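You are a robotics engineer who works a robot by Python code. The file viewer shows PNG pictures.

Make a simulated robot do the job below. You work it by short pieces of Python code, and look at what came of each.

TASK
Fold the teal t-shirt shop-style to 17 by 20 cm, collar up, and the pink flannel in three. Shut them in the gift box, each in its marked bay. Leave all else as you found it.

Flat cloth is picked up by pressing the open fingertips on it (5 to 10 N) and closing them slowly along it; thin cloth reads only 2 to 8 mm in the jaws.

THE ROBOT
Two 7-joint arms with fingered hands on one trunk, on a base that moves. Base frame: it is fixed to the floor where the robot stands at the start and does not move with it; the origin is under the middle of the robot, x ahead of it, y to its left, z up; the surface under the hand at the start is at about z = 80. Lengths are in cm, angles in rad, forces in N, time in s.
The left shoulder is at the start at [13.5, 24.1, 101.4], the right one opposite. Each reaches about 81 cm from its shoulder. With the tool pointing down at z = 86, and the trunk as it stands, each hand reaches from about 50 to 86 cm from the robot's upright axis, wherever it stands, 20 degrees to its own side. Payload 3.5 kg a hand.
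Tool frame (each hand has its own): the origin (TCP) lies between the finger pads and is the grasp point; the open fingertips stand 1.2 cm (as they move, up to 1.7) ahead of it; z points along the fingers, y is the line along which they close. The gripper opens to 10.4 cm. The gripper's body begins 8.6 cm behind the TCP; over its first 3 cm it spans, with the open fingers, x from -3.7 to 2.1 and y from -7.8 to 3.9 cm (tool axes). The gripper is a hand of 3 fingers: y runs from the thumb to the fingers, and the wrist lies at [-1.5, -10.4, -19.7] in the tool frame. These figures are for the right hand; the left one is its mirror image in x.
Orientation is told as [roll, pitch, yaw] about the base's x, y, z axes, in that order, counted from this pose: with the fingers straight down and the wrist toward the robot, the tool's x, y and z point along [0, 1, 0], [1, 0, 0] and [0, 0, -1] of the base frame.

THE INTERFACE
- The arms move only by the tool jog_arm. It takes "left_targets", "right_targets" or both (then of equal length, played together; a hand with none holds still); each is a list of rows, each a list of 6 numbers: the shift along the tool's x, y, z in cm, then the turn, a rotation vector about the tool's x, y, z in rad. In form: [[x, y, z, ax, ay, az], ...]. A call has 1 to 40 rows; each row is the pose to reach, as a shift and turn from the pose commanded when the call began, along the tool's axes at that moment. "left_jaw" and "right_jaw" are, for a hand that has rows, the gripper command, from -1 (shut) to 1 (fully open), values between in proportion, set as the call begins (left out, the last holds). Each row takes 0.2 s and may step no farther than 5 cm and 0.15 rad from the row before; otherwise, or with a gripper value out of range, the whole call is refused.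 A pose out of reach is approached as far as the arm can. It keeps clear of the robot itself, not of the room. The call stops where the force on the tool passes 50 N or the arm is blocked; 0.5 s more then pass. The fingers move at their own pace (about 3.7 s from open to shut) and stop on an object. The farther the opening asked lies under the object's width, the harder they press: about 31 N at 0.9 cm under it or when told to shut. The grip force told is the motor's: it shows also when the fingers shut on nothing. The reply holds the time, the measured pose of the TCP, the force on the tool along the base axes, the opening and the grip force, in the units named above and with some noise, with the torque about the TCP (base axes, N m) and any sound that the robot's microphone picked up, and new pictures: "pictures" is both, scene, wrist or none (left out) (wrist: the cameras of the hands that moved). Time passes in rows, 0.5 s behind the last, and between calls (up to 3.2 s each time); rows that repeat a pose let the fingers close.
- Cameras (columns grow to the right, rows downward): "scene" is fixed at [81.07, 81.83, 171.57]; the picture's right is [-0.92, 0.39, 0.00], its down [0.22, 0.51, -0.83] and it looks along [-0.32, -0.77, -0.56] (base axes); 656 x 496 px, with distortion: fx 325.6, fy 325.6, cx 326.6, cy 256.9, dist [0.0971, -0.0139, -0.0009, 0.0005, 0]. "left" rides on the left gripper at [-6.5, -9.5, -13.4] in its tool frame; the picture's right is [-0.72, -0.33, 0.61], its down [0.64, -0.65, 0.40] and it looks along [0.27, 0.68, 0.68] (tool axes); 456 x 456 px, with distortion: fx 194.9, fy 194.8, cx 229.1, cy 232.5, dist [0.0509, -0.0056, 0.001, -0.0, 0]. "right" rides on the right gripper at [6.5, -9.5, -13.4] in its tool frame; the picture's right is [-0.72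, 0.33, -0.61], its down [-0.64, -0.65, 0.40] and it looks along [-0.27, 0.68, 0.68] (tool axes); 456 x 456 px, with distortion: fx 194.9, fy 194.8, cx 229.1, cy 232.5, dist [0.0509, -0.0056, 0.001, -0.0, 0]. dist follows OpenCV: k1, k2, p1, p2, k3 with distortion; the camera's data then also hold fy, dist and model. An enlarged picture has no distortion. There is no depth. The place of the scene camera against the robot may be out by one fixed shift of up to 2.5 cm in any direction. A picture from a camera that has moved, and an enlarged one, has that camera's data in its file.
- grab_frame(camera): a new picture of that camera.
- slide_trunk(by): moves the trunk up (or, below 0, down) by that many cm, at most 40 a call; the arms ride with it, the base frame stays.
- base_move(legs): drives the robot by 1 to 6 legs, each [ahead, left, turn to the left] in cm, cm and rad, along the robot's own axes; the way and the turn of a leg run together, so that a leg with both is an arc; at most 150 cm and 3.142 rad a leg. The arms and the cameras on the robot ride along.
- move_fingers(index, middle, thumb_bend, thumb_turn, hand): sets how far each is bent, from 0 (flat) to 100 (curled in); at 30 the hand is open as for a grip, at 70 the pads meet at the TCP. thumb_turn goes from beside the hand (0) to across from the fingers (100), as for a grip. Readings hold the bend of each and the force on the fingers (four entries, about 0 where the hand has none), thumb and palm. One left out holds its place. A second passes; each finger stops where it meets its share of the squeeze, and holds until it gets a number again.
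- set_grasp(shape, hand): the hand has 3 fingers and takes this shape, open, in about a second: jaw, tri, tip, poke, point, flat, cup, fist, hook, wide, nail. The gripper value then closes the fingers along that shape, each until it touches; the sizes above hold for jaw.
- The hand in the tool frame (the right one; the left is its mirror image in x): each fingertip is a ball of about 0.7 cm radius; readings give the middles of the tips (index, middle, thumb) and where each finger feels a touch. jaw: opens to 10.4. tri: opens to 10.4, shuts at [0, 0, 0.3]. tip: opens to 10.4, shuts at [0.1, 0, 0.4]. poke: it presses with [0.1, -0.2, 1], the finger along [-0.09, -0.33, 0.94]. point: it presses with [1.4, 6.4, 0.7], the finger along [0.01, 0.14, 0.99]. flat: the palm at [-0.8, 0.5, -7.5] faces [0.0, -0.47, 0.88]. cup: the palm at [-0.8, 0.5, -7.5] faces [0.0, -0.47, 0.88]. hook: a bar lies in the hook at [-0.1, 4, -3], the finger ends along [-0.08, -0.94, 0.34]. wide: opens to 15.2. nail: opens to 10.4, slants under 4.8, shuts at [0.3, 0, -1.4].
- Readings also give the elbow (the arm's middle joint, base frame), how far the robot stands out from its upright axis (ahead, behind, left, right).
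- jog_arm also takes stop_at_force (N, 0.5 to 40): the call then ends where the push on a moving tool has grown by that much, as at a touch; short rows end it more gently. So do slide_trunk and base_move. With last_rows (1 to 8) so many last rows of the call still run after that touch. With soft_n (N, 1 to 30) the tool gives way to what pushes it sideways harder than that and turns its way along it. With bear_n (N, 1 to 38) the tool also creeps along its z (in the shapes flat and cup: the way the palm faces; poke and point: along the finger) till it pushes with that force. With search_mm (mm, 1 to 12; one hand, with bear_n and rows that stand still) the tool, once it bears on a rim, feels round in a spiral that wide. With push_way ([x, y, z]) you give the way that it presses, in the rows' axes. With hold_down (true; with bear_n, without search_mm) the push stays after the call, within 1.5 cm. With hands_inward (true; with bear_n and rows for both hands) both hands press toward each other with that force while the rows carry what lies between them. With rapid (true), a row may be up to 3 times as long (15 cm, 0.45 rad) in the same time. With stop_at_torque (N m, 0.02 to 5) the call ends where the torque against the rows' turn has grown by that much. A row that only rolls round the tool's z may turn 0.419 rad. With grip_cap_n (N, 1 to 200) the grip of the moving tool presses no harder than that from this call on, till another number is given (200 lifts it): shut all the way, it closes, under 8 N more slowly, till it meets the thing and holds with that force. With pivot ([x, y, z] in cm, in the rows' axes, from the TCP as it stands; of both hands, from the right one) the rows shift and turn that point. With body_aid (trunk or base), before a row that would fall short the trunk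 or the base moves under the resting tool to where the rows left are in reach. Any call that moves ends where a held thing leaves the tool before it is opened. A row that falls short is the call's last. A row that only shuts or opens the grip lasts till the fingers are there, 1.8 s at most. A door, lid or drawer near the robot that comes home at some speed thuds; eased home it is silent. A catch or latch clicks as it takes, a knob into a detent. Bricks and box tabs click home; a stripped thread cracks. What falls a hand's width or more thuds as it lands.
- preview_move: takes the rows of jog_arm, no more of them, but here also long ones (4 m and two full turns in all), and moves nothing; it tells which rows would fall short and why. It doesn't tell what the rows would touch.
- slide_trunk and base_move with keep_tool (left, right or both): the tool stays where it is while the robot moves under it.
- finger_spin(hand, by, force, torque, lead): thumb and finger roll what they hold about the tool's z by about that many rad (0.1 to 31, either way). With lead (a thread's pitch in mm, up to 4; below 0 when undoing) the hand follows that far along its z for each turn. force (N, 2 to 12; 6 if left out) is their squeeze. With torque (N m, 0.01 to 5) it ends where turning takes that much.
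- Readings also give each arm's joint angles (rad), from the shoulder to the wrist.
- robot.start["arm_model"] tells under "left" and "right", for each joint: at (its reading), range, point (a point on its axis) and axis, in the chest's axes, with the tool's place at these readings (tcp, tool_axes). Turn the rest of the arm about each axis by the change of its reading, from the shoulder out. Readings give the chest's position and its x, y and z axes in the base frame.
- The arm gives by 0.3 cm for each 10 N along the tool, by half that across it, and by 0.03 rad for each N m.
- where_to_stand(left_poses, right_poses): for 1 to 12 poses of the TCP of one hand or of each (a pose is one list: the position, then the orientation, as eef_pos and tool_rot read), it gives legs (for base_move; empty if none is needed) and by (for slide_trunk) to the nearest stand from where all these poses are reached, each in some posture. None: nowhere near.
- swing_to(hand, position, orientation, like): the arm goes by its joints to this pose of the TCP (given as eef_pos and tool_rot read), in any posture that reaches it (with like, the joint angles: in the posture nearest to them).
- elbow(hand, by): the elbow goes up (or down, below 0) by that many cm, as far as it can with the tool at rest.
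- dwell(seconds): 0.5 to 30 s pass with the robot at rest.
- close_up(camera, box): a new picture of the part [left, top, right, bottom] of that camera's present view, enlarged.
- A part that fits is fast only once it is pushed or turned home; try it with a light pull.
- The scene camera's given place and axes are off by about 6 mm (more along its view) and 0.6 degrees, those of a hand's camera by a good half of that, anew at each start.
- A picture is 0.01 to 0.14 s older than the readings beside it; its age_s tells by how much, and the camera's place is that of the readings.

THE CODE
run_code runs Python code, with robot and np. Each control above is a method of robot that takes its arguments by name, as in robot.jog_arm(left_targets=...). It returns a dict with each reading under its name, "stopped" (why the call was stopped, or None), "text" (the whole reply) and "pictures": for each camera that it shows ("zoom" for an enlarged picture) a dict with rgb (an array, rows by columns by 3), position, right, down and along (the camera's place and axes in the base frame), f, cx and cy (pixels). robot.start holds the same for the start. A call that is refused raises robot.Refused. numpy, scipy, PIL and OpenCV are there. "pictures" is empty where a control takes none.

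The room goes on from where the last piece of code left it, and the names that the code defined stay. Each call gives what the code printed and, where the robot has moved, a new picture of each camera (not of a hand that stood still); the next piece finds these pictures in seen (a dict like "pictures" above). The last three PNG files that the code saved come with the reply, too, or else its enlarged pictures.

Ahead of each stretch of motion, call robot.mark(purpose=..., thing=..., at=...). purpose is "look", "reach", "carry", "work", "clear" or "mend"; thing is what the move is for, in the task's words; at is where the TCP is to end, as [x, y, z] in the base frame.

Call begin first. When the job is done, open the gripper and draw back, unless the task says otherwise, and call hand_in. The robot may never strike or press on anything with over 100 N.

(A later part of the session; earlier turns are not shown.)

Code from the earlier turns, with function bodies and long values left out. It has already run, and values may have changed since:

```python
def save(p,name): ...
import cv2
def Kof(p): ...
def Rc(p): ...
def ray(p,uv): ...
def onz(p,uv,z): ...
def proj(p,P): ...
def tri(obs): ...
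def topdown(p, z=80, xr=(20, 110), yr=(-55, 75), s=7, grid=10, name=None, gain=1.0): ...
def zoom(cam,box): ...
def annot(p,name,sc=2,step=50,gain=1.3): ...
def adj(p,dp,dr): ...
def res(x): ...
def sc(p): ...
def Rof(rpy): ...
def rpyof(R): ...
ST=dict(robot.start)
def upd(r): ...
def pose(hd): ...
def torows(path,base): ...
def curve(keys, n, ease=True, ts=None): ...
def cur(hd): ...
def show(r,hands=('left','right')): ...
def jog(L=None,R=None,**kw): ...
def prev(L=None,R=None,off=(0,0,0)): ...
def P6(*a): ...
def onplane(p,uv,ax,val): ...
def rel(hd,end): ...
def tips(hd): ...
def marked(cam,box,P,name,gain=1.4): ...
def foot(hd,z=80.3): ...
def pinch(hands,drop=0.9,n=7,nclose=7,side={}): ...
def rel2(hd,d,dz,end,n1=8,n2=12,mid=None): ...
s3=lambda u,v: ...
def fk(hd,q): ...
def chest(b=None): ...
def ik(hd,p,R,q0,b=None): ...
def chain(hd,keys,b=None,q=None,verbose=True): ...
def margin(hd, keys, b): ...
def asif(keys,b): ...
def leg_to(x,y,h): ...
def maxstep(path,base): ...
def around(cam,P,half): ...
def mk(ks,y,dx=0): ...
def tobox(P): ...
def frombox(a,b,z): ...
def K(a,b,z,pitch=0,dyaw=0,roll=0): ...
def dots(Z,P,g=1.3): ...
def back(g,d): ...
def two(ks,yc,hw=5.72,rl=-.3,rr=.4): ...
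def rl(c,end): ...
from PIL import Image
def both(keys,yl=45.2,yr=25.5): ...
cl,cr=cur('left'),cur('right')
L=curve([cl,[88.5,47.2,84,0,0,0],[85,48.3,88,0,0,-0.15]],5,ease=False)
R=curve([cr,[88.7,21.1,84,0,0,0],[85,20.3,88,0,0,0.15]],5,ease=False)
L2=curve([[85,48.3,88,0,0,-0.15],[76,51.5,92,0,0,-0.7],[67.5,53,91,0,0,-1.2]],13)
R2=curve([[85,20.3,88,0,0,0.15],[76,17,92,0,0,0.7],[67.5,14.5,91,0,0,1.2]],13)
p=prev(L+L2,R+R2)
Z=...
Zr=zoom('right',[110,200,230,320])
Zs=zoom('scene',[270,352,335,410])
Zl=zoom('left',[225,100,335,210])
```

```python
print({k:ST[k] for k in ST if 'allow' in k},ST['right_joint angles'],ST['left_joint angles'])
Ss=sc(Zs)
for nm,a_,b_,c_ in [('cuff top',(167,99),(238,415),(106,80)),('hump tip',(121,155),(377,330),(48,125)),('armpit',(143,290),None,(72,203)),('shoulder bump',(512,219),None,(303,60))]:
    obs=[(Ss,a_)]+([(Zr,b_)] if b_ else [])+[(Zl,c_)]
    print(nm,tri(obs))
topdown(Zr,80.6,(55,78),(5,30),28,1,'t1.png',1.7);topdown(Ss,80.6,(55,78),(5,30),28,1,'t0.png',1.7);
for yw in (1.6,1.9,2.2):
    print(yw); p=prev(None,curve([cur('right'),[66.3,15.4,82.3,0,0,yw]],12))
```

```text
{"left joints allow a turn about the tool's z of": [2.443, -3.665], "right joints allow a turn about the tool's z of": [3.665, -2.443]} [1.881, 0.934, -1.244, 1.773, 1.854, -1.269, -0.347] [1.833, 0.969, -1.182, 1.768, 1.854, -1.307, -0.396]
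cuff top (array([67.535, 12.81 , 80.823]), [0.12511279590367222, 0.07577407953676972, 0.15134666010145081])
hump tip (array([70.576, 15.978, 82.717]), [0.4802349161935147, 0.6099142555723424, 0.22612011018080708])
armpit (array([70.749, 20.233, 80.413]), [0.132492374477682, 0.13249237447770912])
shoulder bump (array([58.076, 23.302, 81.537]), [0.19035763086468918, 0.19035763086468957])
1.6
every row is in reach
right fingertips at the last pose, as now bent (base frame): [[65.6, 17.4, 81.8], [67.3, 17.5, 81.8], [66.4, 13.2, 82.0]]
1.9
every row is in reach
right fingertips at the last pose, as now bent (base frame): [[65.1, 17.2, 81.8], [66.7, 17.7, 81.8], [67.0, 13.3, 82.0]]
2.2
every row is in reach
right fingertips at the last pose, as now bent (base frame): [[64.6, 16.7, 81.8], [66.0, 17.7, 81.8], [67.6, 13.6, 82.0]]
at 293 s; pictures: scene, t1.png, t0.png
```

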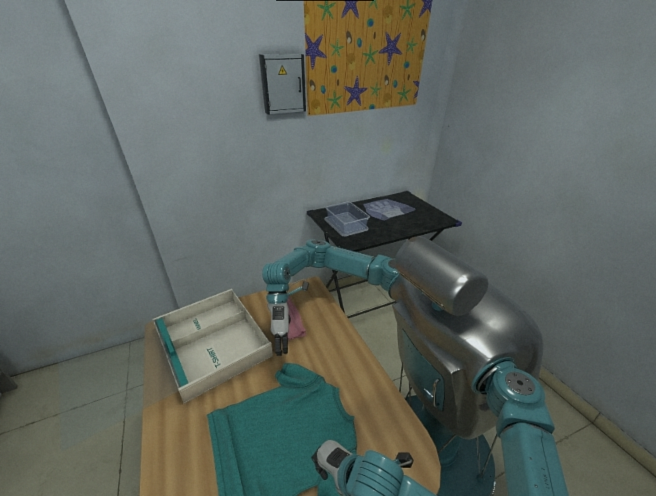

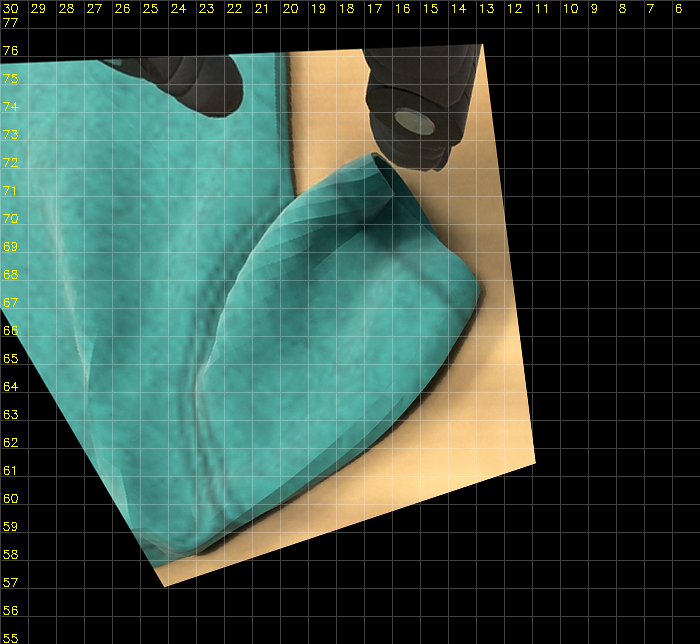

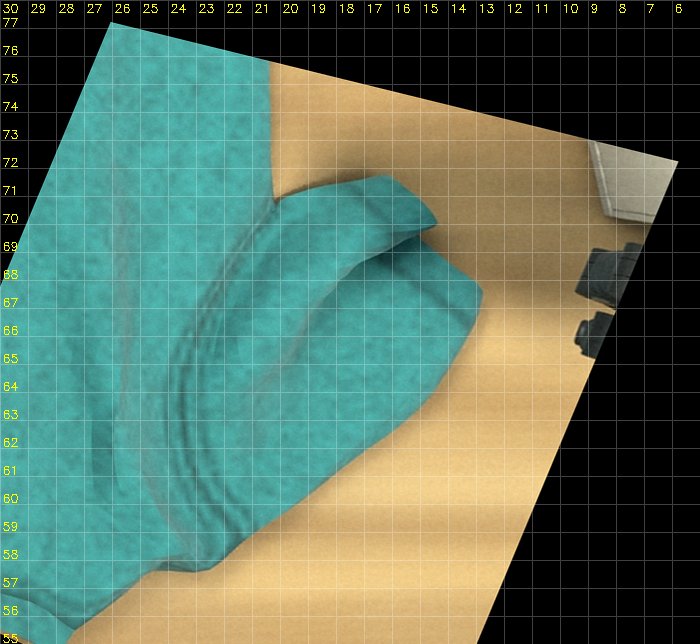

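```python
gl=[64.9,53.4,82.3,0,0,-1.515]; gr=[66.8,15.7,82.3,0,0,1.8]
robot.mark(purpose='reach',thing='teal t-shirt sleeves',at=gl[:3])
L=curve([cur('left'),[65.1,53.4,85,0,0,-1.49],gl],9)
R=curve([cur('right'),[66.8,15.7,85,0,0,1.74],gr],9)
p=prev(L,R)
if 'every row' in p['text']:
    r=jog(L,R)
    for h in ('left','right'):
        Z=around(h,np.r_[cur(h)[:2],80.4],70)
        im=np.clip(Z['rgb']*1.5,0,255).astype(np.uint8)
        for a_,b_ in proj(Z,foot(h,80.5)): cv2.circle(im,(int(a_),int(b_)),4,(255,0,0),-1)
        Image.fromarray(im).save(h+'.png')
```

```text
every row is in reach
left fingertips at the last pose, as now bent (base frame): [[64.4, 51.2, 81.9], [66.1, 51.3, 81.9], [64.7, 55.6, 82.0]]
right fingertips at the last pose, as now bent (base frame): [[65.8, 17.6, 81.8], [67.4, 18.0, 81.8], [67.3, 13.5, 82.0]]
t 295.1 stopped None
  left [64.85 53.32 82.23] [-0.005 -0.003 -1.506] F [0.3 0.2 0.2] w 2.8 g 0.0 ff [0.1, 0.1, 0.1, 0.0, 0.0, 0.0]
  right [66.85 15.69 82.23] [0.002 0.005 1.798] F [ 0.6 -0.6  0.1] w 2.9 g 0.1 ff [0.0, 0.0, 0.0, 0.0, 0.1, 0.0]
at 295 s; pictures: scene, right, left, left.png, right.png
```

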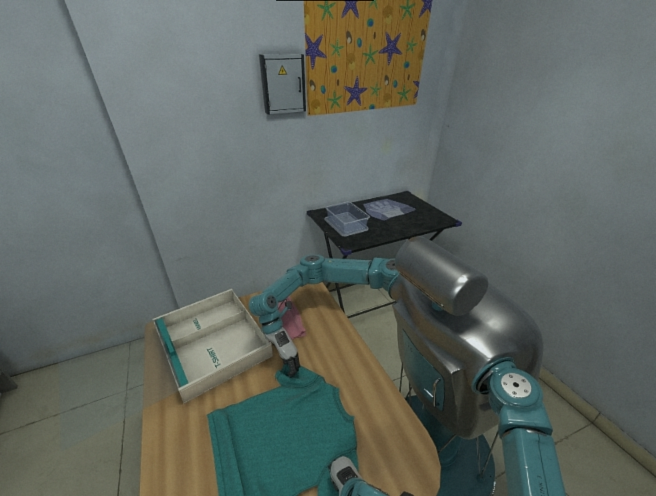

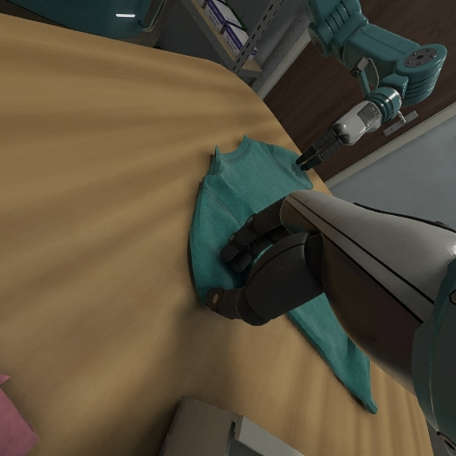

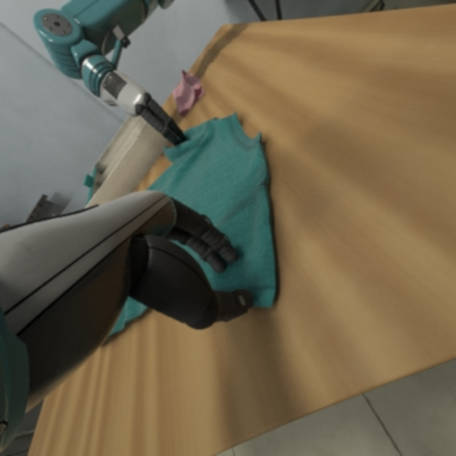

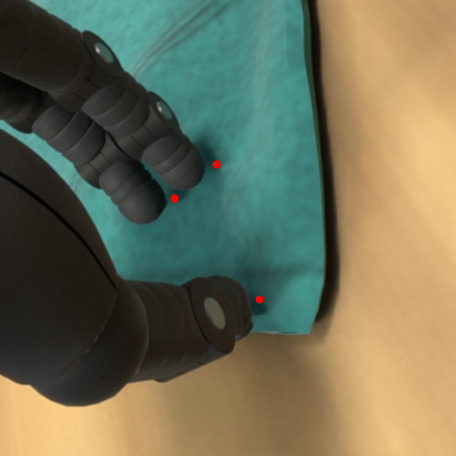

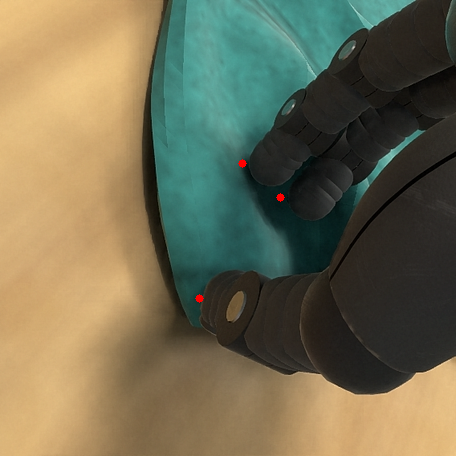

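```python
r=pinch(['left','right'],drop=0.9,n=6,nclose=7)
Z=zoom('scene',[190,330,386,496]); topdown(sc(Z),80.4,(40,100),(5,65),12,5,'t0.png',1.5);
for h in ('left','right'):
    Z=around(h,np.r_[cur(h)[:2],81],70); Image.fromarray(np.clip(Z['rgb']*1.5,0,255).astype(np.uint8)).save(h+'.png')
```

```text
t 296.8 stopped None
  left [64.84 53.37 81.32] [ 0.003  0.002 -1.511] F [0.8 0.1 6.5] w 2.76 g 0.1 ff [0.0, 0.1, 0.0, 0.0, 0.0, 0.0]
  right [66.83 15.73 81.38] [-0.002  0.003  1.796] F [ 0.7 -0.8  7.9] w 2.76 g 0.0 ff [0.1, 0.0, 0.1, 0.0, 0.0, 0.0]
t 299.8 stopped None
  left [64.81 53.35 81.32] [ 0.003 -0.002 -1.511] F [-0.3 -1.2  5.9] w 0.0 g 30.6 ff [0.0, 0.0, 0.0, 0.0, 0.0, 0.1]
  right [66.77 15.69 81.43] [-0.002  0.003  1.796] F [-0.2  0.   5.6] w 0.0 g 30.3 ff [0.0, 0.1, 0.0, 0.1, 0.1, 0.1]
[[-0.62, 0.3, 0.43], [1.09, 0.38, 0.41], [0.15, -0.76, 0.36]]
[[0.74, 0.36, 0.39], [-1.05, 0.41, 0.47], [-0.12, -0.7, 0.35]]
at 300 s; pictures: scene, right, left, t0.png, left.png, right.png
```

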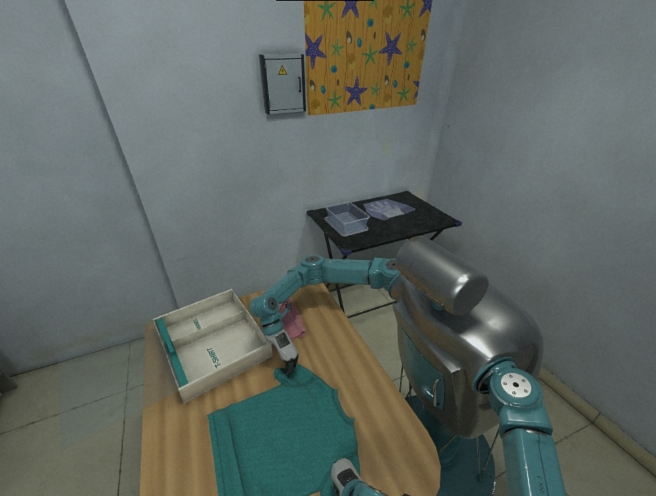

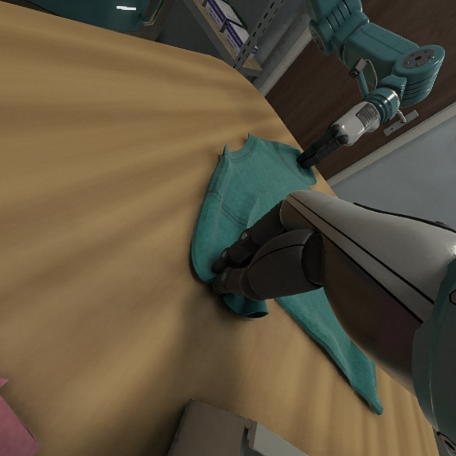

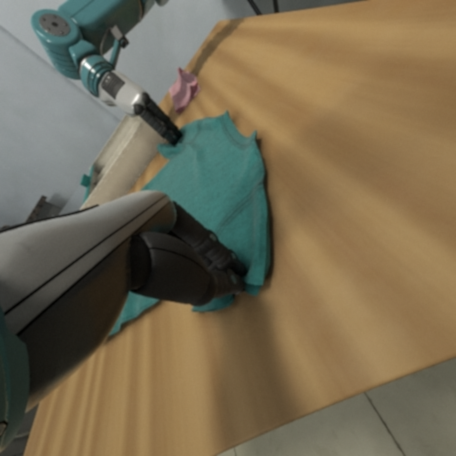

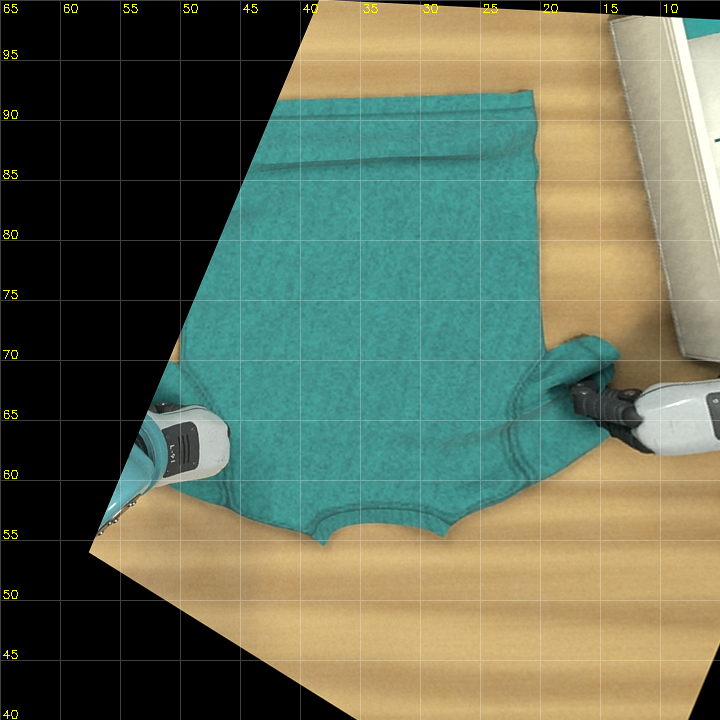

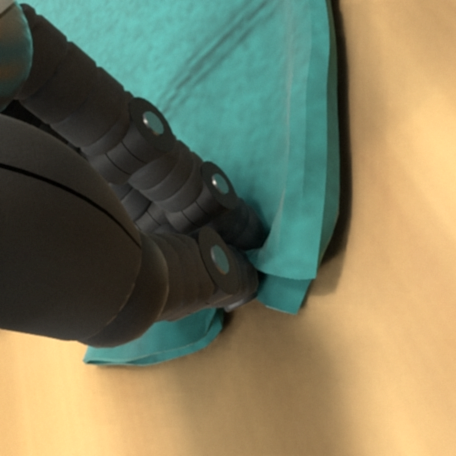

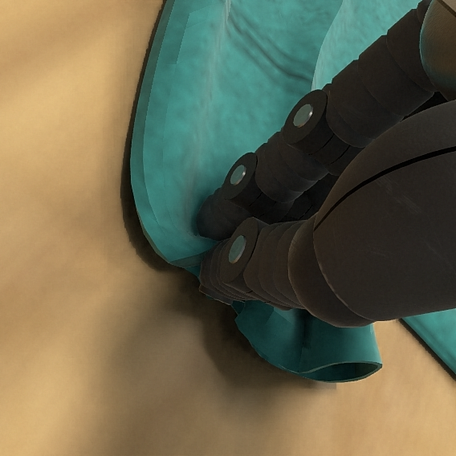

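```python
robot.mark(purpose='work',thing='teal t-shirt sleeves',at=[61.8,53.3,83.3])
L=curve([cur('left'),[64.5,53.35,82.8,0,0,-1.515],[61.6,53.3,83.4,0,0,-1.515]],8)
R=curve([cur('right'),[66.2,15.6,82.8,0,0,1.76],[62.4,15.1,83.4,0,0,1.63]],8)
r=jog(L,R)
Z=zoom('scene',[190,330,386,496]); topdown(sc(Z),80.4,(40,100),(5,65),12,5,'t0.png',1.5);
for h in ('left','right'):
    q=robot.grab_frame(camera=h)['pictures'][h]; topdown(q,80.4,(40,100),(5,65),12,5,h+'.png',1.4)
```

```text
t 301.9 stopped None
  left [61.64 53.3  83.12] [-0.002  0.002 -1.515] F [ 0.5 -0.6 -0.4] w 0.0 g 31.2 ff [0.1, 0.1, 0.0, 0.1, 0.1, 0.0]
  right [62.43 15.1  83.07] [0.    0.003 1.639] F [ 1.  -0.1  0.2] w 0.0 g 30.8 ff [0.0, 0.0, 0.0, 0.0, 0.1, 0.1]
at 302 s; pictures: scene, right, left, t0.png, left.png, right.png
```

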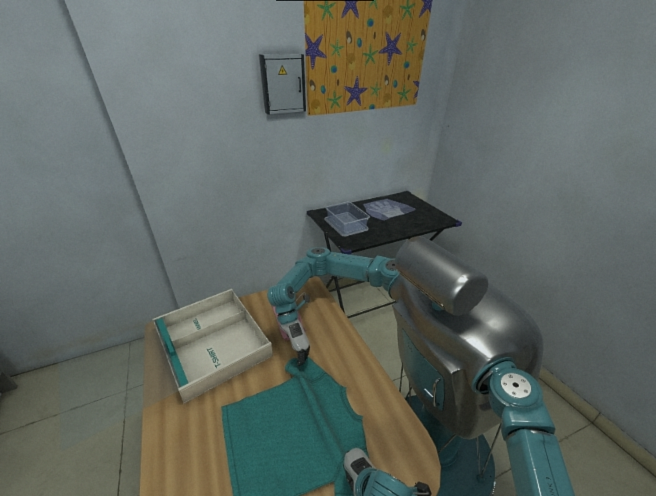

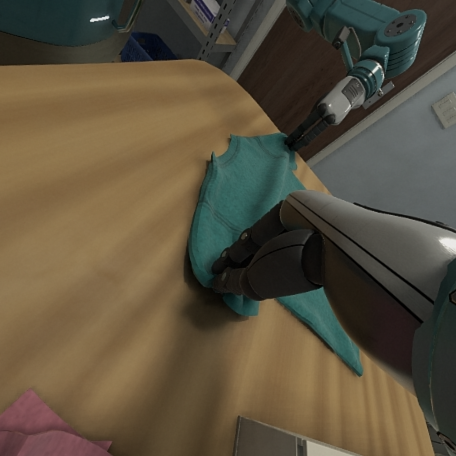

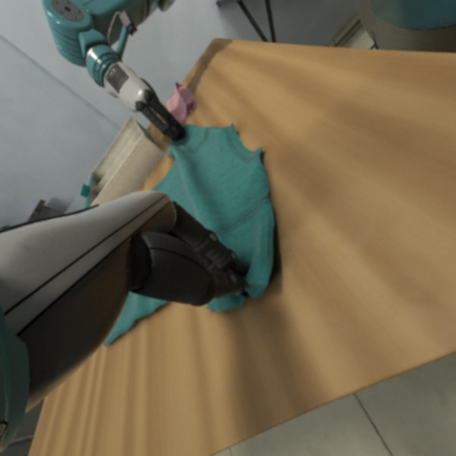

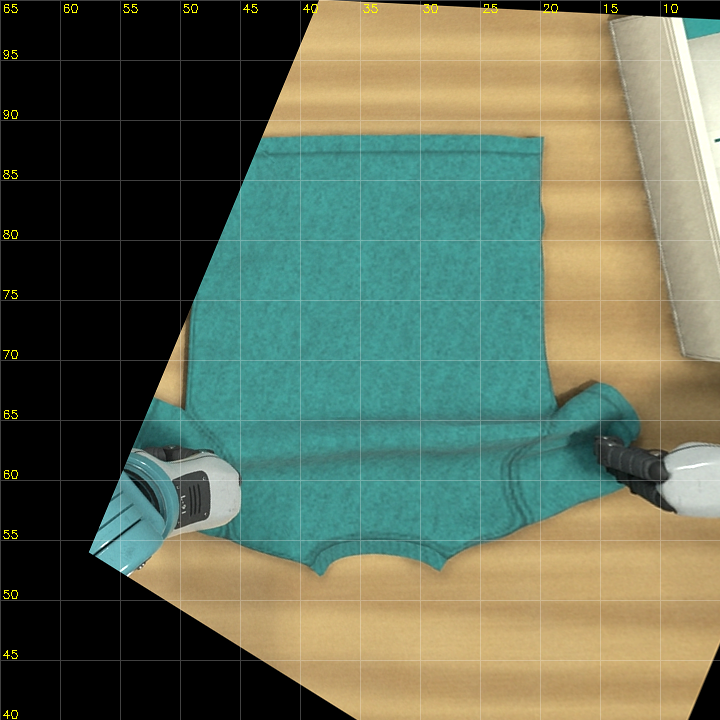

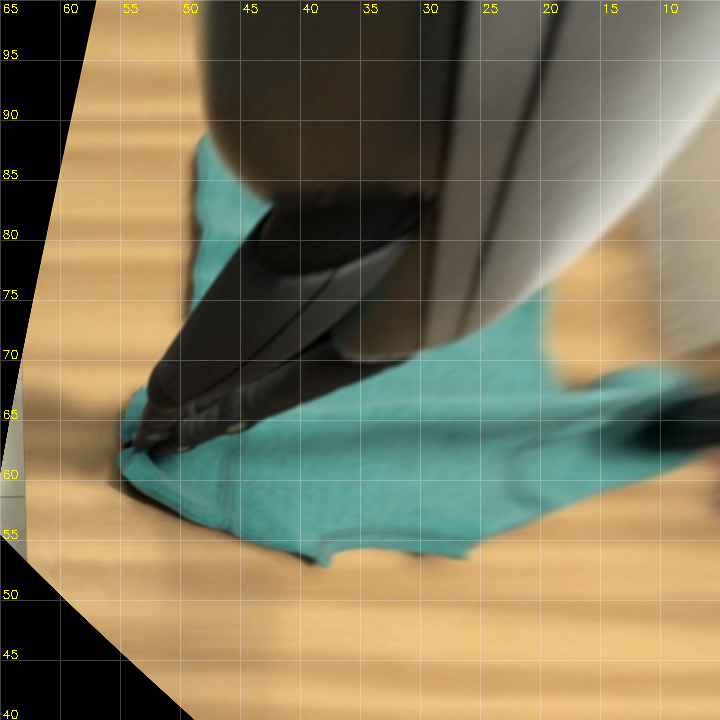

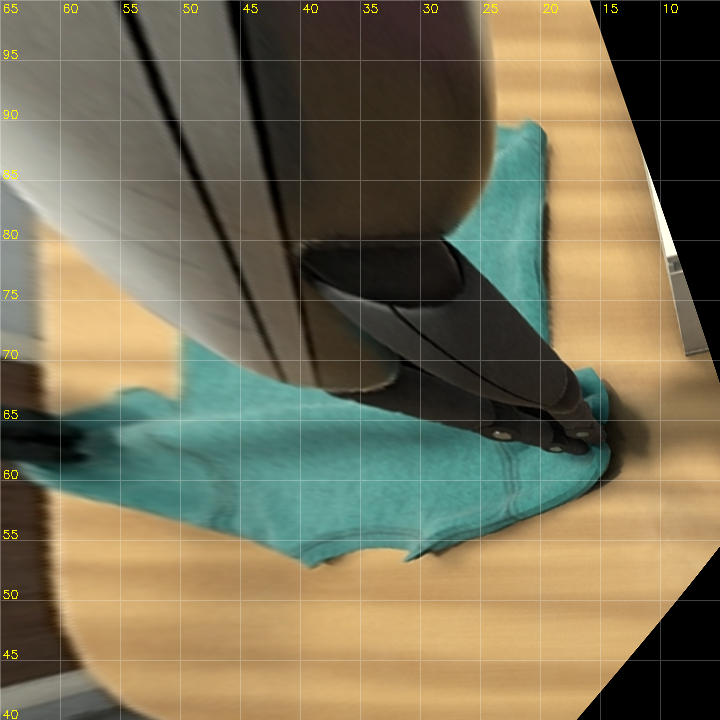

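```python
robot.mark(purpose='work',thing='teal t-shirt right side',at=[62.0,34.5,83.2])
kR=[[62.0,15.0,82.1,0,0,1.63],[62.0,16.8,85.0,0,0.08,1.62],[62.0,21,88,0,0.22,1.6],[62.0,26.5,88.8,0,0.38,1.57],[62.0,31.5,86.6,0,0.5,1.54],[62.0,34.3,83.6,0,0.55,1.52]]
kL=[[61.3,53.3,82.1,0,0,-1.53]]*6
ts=[0,3,6,9,12,15,19]
R=curve([cur('right')]+kR,20,ts=ts,ease=False);L=curve([cur('left')]+kL,20,ts=ts,ease=False)
R2=curve([kR[-1],[62,37.5,83.6,0,0.4,1.52],[62,41,83.4,0,0.25,1.52],[64,41,88,0,0.2,1.4]],10)
p=prev(L+[L[-1]]*10,R+R2)
if 'every row' in p['text']:
    r=jog(L,R)
    Z=zoom('scene',[190,330,386,496]); topdown(sc(Z),80.8,(40,100),(5,65),12,5,'t0.png',1.5);
    Image.fromarray(np.clip(Z['rgb']*1.5,0,255).astype(np.uint8)).save('z0.png')
```

```text
every row is in reach
left fingertips at the last pose, as now bent (base frame): [[60.7, 53.0, 81.7], [62.4, 53.0, 81.7], [61.5, 53.9, 81.7]]
right fingertips at the last pose, as now bent (base frame): [[63.5, 41.3, 87.6], [65.4, 41.0, 87.4], [64.1, 40.2, 87.8]]
t 306.3 stopped None
  left [61.33 53.36 82.12] [-0.002  0.002 -1.525] F [ 0.  -0.5  0.1] w 0.0 g 31.3 ff [0.0, 0.0, 0.0, 0.0, 0.0, 0.0]
  right [62.05 34.25 83.61] [0.    0.546 1.513] F [ 1.5 -0.5  0.5] w 0.0 g 30.8 ff [0.1, 0.1, 0.1, 0.1, 0.0, 0.0]
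at 306 s; pictures: scene, right, left, t0.png, z0.png
```

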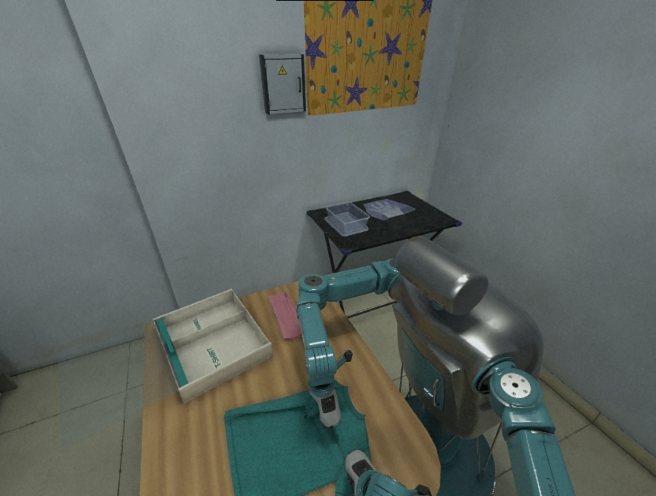

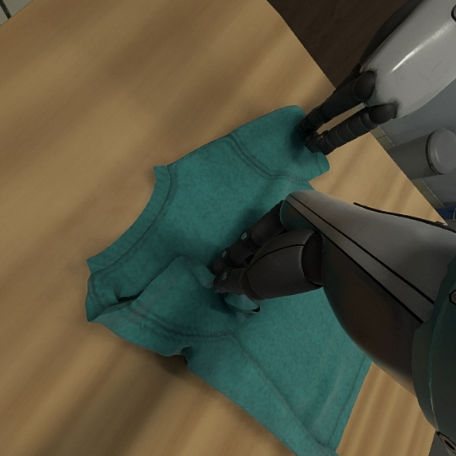

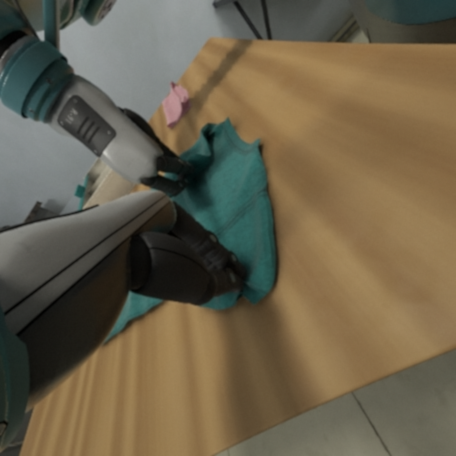

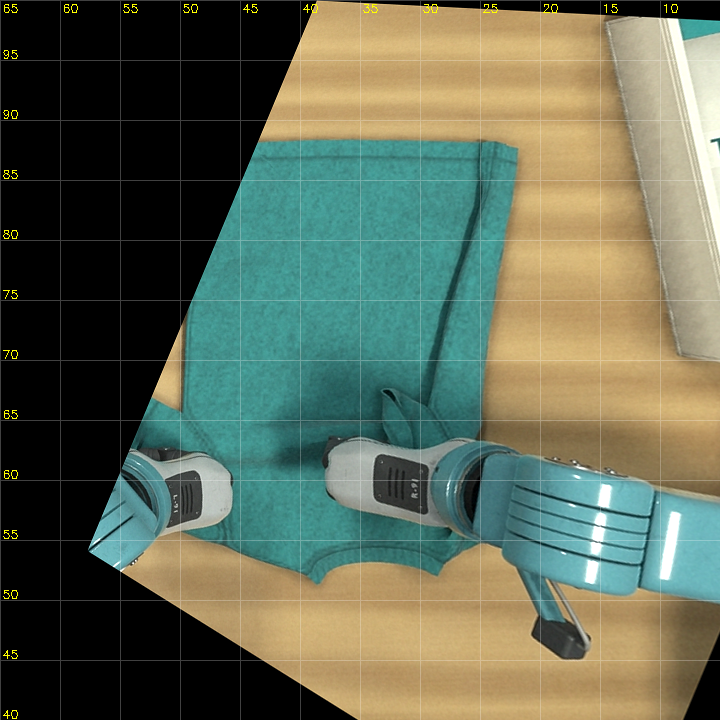

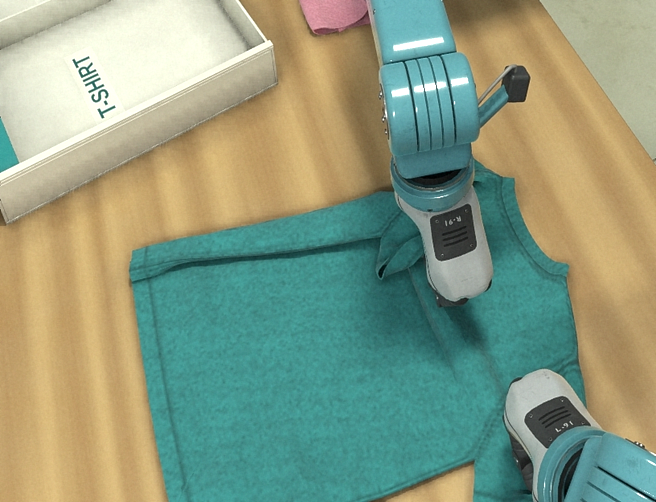

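```python
Zr=zoom('right',[70,200,290,420]); Image.fromarray(np.clip(Zr['rgb']*1.9,0,255).astype(np.uint8)).save('z1.png')
topdown(Zr,81.0,(48,78),(18,44),24,2,'t1.png',1.9)
Zl=zoom('left',[160,105,270,215]); Image.fromarray(np.clip(Zl['rgb']*1.4,0,255).astype(np.uint8)).save('z2.png')
```

```text
at 307 s; pictures: z1.png, t1.png, z2.png
```

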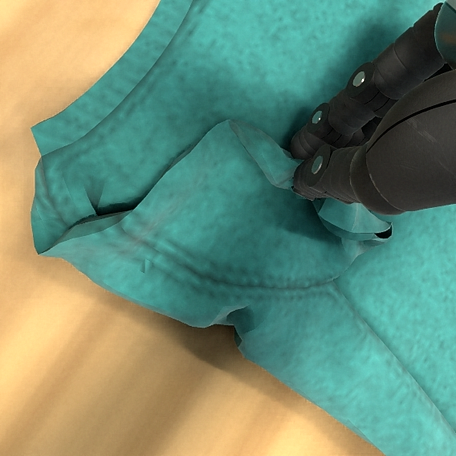

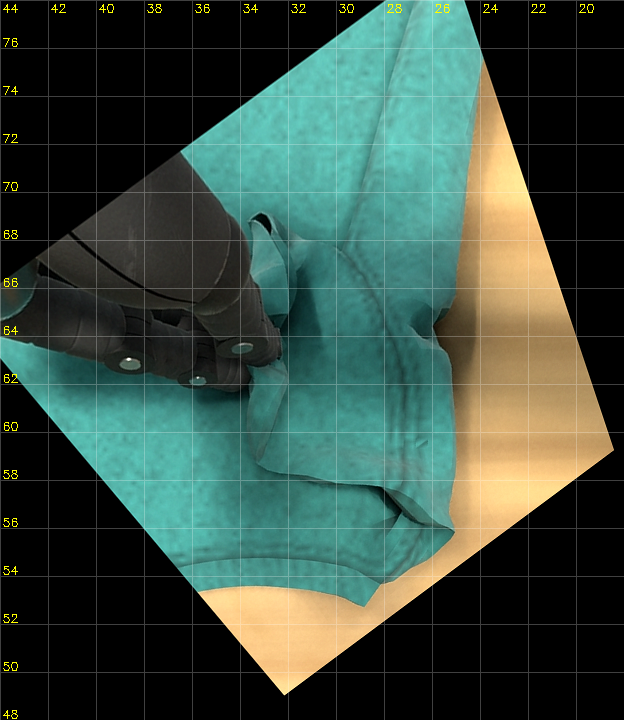

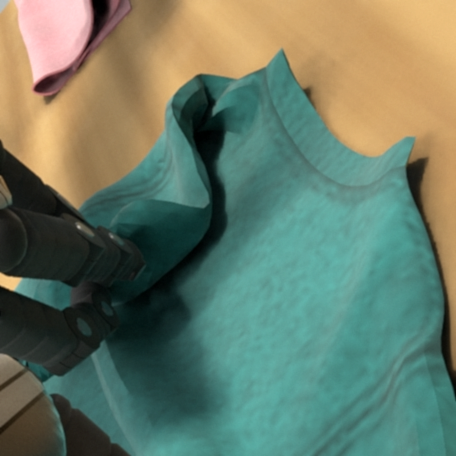

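```python
robot.mark(purpose='clear',thing='teal t-shirt right sleeve',at=[68,37,90])
R=curve([cur('right'),[62.1,35.2,83.5,0,0.52,1.52],[62.3,38.3,83.1,0,0.36,1.52],[62.6,41.3,83.0,0,0.2,1.52],[63.2,42,85.5,0,0.15,1.5],[67,38.5,90,0,0.1,1.35]],17,ts=[0,3,7,11,13,17],ease=False)
p=prev(None,R)
if 'every row' in p['text']:
    r=jog(None,R,right_jaw=-0.45)
    Z=zoom('scene',[190,330,386,496]); topdown(sc(Z),80.8,(40,100),(5,65),12,5,'t0.png',1.5);
    q=robot.grab_frame(camera='right')['pictures']['right']; topdown(q,81,(45,80),(15,50),20,5,'right.png',1.7)
    Zl=zoom('left',[160,105,290,235]); Image.fromarray(np.clip(Zl['rgb']*1.4,0,255).astype(np.uint8)).save('z2.png')
```

```text
every row is in reach
right fingertips at the last pose, as now bent (base frame): [[66.4, 38.9, 89.6], [68.3, 38.6, 89.4], [67.0, 37.8, 89.7]]
t 310.4 stopped None
  right [67.12 38.54 90.06] [0.    0.103 1.351] F [ 0.4  0.1 -0.3] w 2.87 g 0.0 ff [0.1, 0.0, 0.1, 0.0, 0.1, 0.0]
at 310 s; pictures: scene, right, t0.png, right.png, z2.png
```

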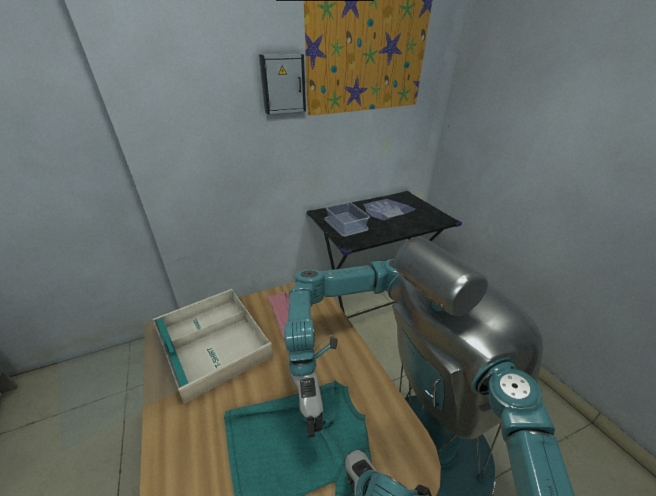

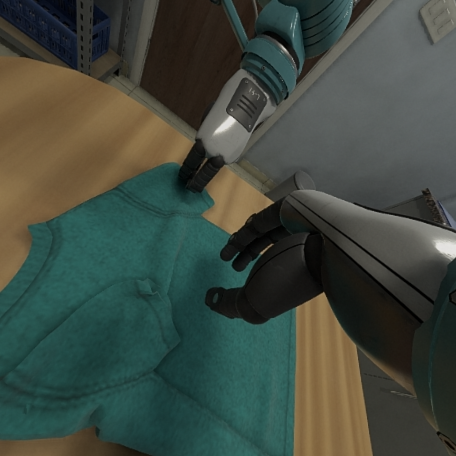

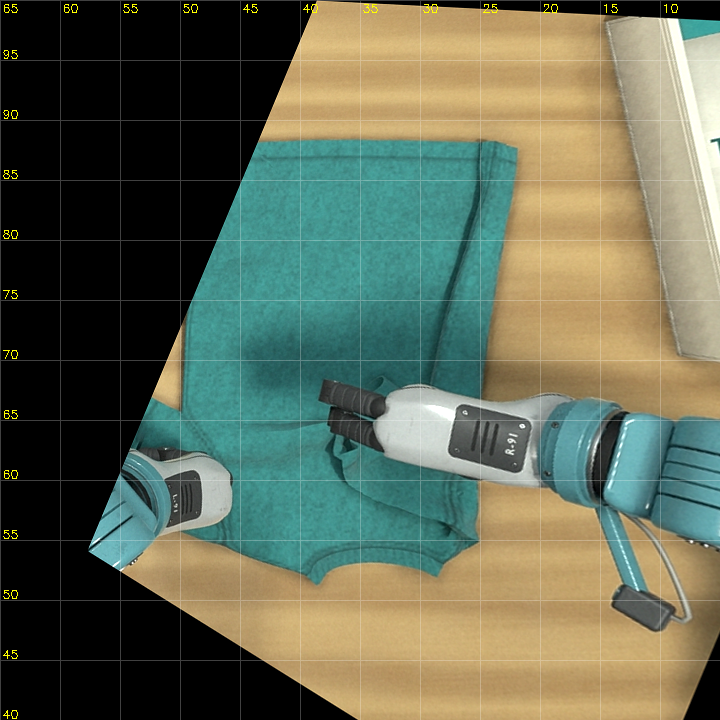

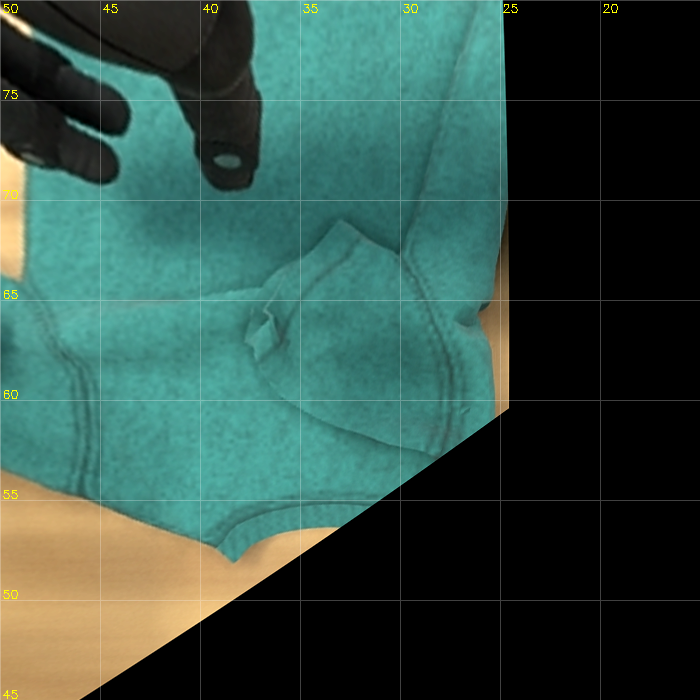

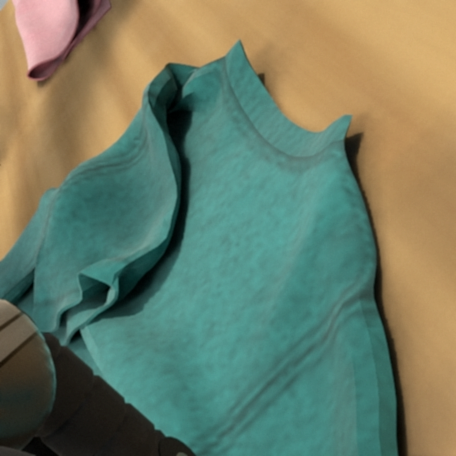

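```python
robot.mark(purpose='work',thing='teal t-shirt chest ruck',at=[53.2,32,81.4])
g=[56.2,32.0,82.3,0,0,1.5]
R=curve([cur('right'),[59.5,34,87.5,0,0.03,1.46],[56.4,32.1,84,0,0,1.5],g],10)
p=prev(None,R+curve([g,[53,32,81.3,0,0,1.5]],3))
if 'every row' in p['text']:
    r=jog(None,R)
    r=upd(robot.jog_arm(right_targets=[[0,0,z,0,0,0] for z in (0.4,0.7,0.8,0.8)],bear_n=4)); show(r,['right'])
    Z=around('right',np.r_[cur('right')[:2],81],80); Image.fromarray(np.clip(Z['rgb']*1.7,0,255).astype(np.uint8)).save('right.png')
```

```text
every row is in reach
right fingertips at the last pose, as now bent (base frame): [[52.5, 34.1, 80.8], [54.2, 34.0, 80.8], [52.8, 29.8, 80.9]]
t 312.9 stopped None
  right [56.14 31.99 82.26] [0.    0.004 1.503] F [ 0.6 -0.4 -0.3] w 2.87 g 0.1 ff [0.0, 0.1, 0.0, 0.0, 0.1, 0.0]
t 314.0 stopped None
  right [56.14 32.05 81.36] [-0.002  0.004  1.501] F [ 0.7 -0.6  7.3] w 2.94 g 0.0 ff [0.1, 0.0, 0.1, 0.1, 0.0, 0.0]
at 314 s; pictures: scene, right, right.png
```

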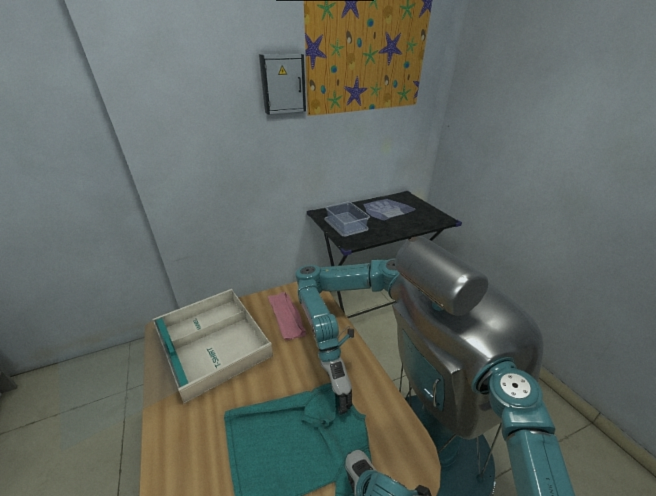

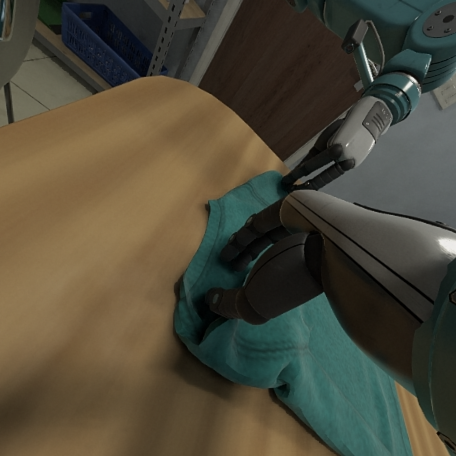

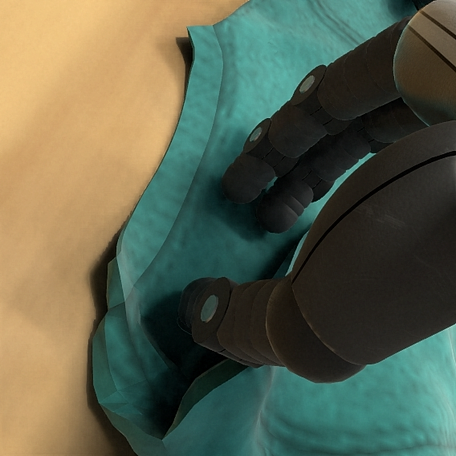

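```python
cl,cr=cur('left'),cur('right')
L=curve([cl,cl+[-2.8,0,0,0,0,0]],6);R=curve([cr,cr+[-0.5,0,0.08,0,0,0],cr+[-3.0,0,0.1,0,0,0]],6)
r=jog(L,R)
Z=zoom('scene',[190,330,386,496]); topdown(sc(Z),80.8,(40,100),(5,65),12,5,'t0.png',1.5);
Image.fromarray(np.clip(Z['rgb']*1.5,0,255).astype(np.uint8)).save('z0.png')
```

```text
t 315.6 stopped None
  left [58.5  53.31 82.1 ] [ 0.     0.002 -1.533] F [ 0.4  0.  -0.3] w 0.0 g 31.2 ff [0.1, 0.0, 0.0, 0.0, 0.1, 0.0]
  right [53.22 32.02 81.4 ] [-0.003  0.     1.503] F [ 2.  -0.3  4.1] w 2.9 g 0.0 ff [0.1, 0.0, 0.0, 0.0, 0.0, 0.0]
at 316 s; pictures: scene, right, left, t0.png, z0.png
```

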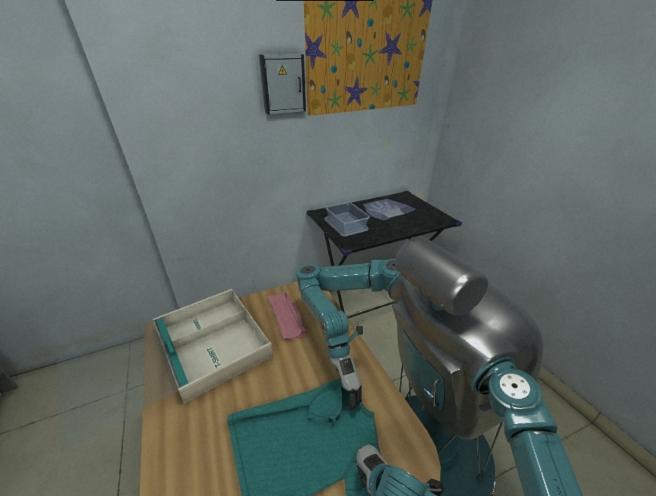

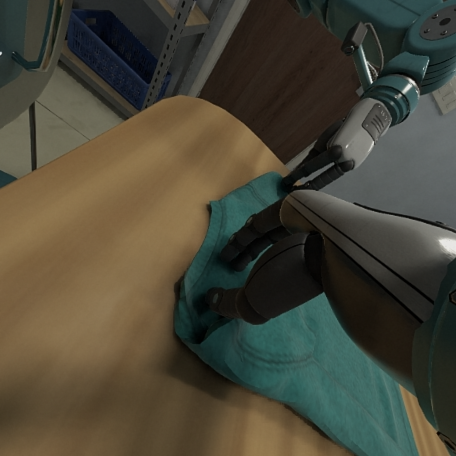

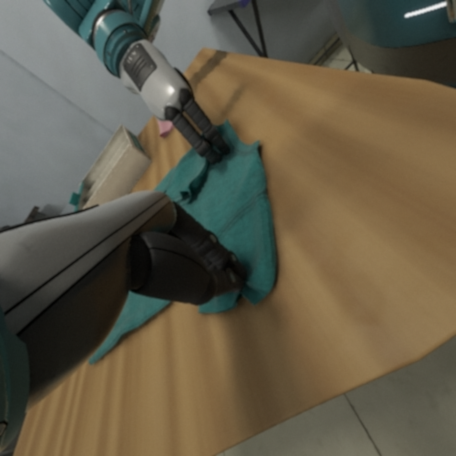

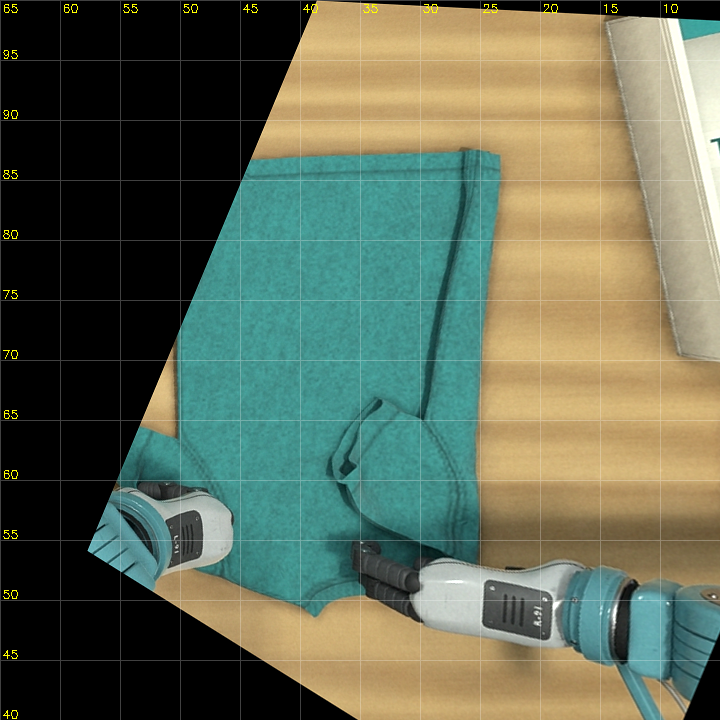

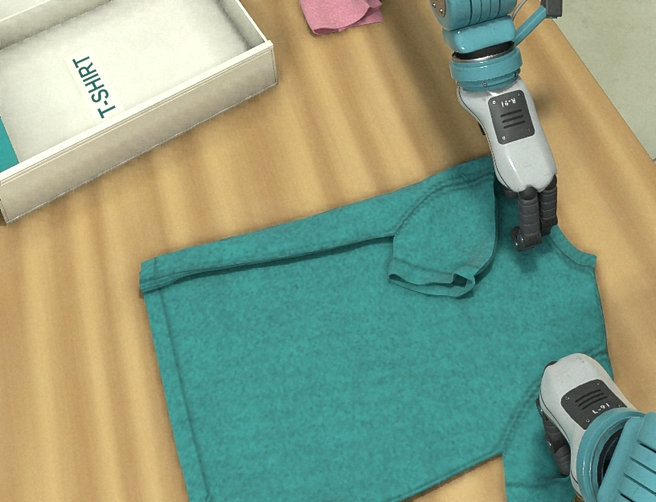

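```python
for yw in (1.6,1.35,1.1):
  for xx in (85.3,):
    ks=[cur('right'),[54,31.8,86,0,0,1.5],[70,28,90,0,0,1.45],[xx,26.5,85,0,0,yw],[xx,26.5,81.5,0,0,yw],[xx,34,83,0,0,yw]]
    print(yw,xx); p=prev(None,curve(ks,30))
Zs=zoom('scene',[215,395,275,455]); Image.fromarray(np.clip(Zs['rgb']*1.7,0,255).astype(np.uint8)).save('z0.png')
topdown(sc(Zs),80.8,(72,92),(18,38),32,1,'t0.png',1.7);
```

```text
1.6 85.3
right hand would fall short: row 19, 20, 21, 22, 23, 24, 25, 26, 27, 28, 29, 30 (row 19: the arm is stretched; short by 0.7 cm and 0.0 rad; no clear posture reaches the last pose from here; it does with the base 10.0 cm ahead and 0.0 to the left; it does with the tool turned by [0.017, -0.524, 0.0] rad about the base axes; with body_aid the robot looks for a place from which the rows are in reach)
right fingertips at the last pose, as now bent (base frame): [[84.6, 36.0, 82.3], [86.3, 36.0, 82.3], [85.3, 31.7, 82.4]]
1.35 85.3
right hand would fall short: row 21, 22, 23, 24, 25, 26, 27, 28, 29, 30 (row 21: the arm is stretched; short by 1.4 cm and 0.0 rad; the last pose is in reach with the trunk moved by -10.0 cm; with body_aid the robot looks for a place from which the rows are in reach)
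right fingertips at the last pose, as now bent (base frame): [[85.1, 36.1, 82.3], [86.8, 35.7, 82.3], [84.7, 31.7, 82.4]]
1.1 85.3
every row is in reach
right fingertips at the last pose, as now bent (base frame): [[85.7, 36.0, 82.3], [87.2, 35.3, 82.3], [84.2, 31.9, 82.4]]
at 316 s; pictures: scene, z0.png, t0.png
```

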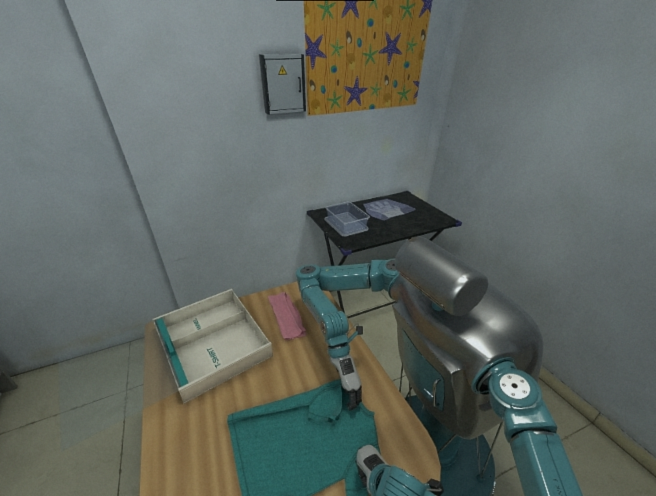

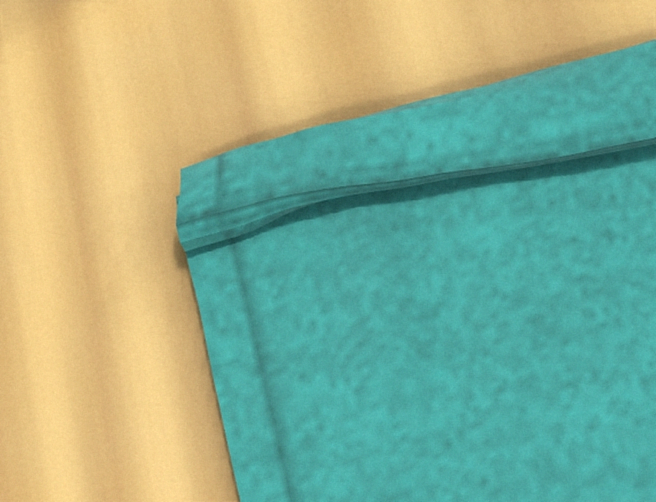

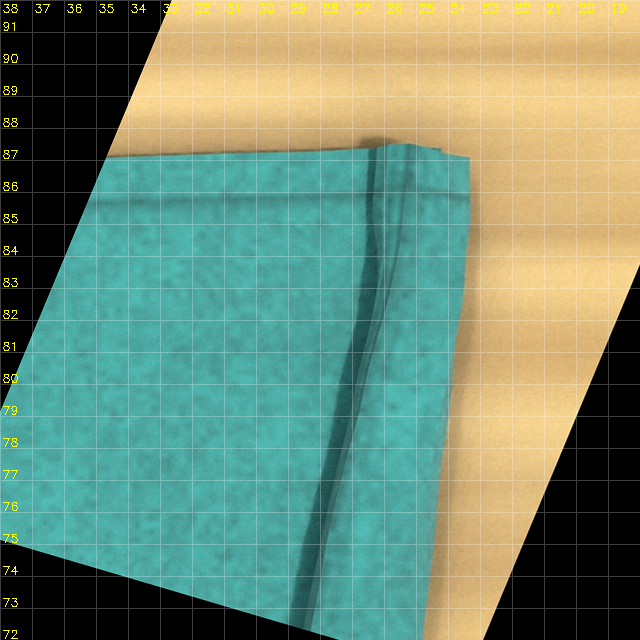

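```python
robot.mark(purpose='reach',thing='teal t-shirt right hem corner',at=[85.2,26.4,81.7])
ks=[cur('right'),[53.4,32,84,0,0,1.5],[57,31.2,88,0,0,1.46],[72,28,90,0,0,1.3],[83.8,26.5,86.5,0,0,1.16],[85.2,26.4,84,0,0,1.15]]
R=curve(ks,17)
p=prev(None,R)
if 'every row' in p['text']:
    r=jog(None,R)
    Zr=around('right',np.r_[cur('right')[:2],81],70)
    im=np.clip(Zr['rgb']*1.7,0,255).astype(np.uint8)
    for a_,b_ in proj(Zr,foot('right',80.8)): cv2.circle(im,(int(a_),int(b_)),3,(255,0,0),-1)
    Image.fromarray(im).save('right.png')
    Zs=zoom('scene',[215,395,275,455]); Image.fromarray(np.clip(Zs['rgb']*1.7,0,255).astype(np.uint8)).save('z0.png')
    topdown(Zr,80.8,(72,92),(18,38),32,1,'t1.png',1.7); print(tips('right'))
```

```text
every row is in reach
right fingertips at the last pose, as now bent (base frame): [[85.4, 28.5, 83.3], [87.0, 27.8, 83.3], [84.2, 24.3, 83.4]]
t 319.6 stopped None
  right [85.11 26.34 83.69] [0.009 0.005 1.147] F [ 0.9 -0.2  0.2] w 2.9 g 0.0 ff [0.0, 0.0, 0.0, 0.0, 0.1, 0.0]
[[85.41  28.496 83.335]
 [86.964 27.904 83.31 ]
 [84.213 24.384 83.381]]
at 320 s; pictures: scene, right, right.png, z0.png, t1.png
```

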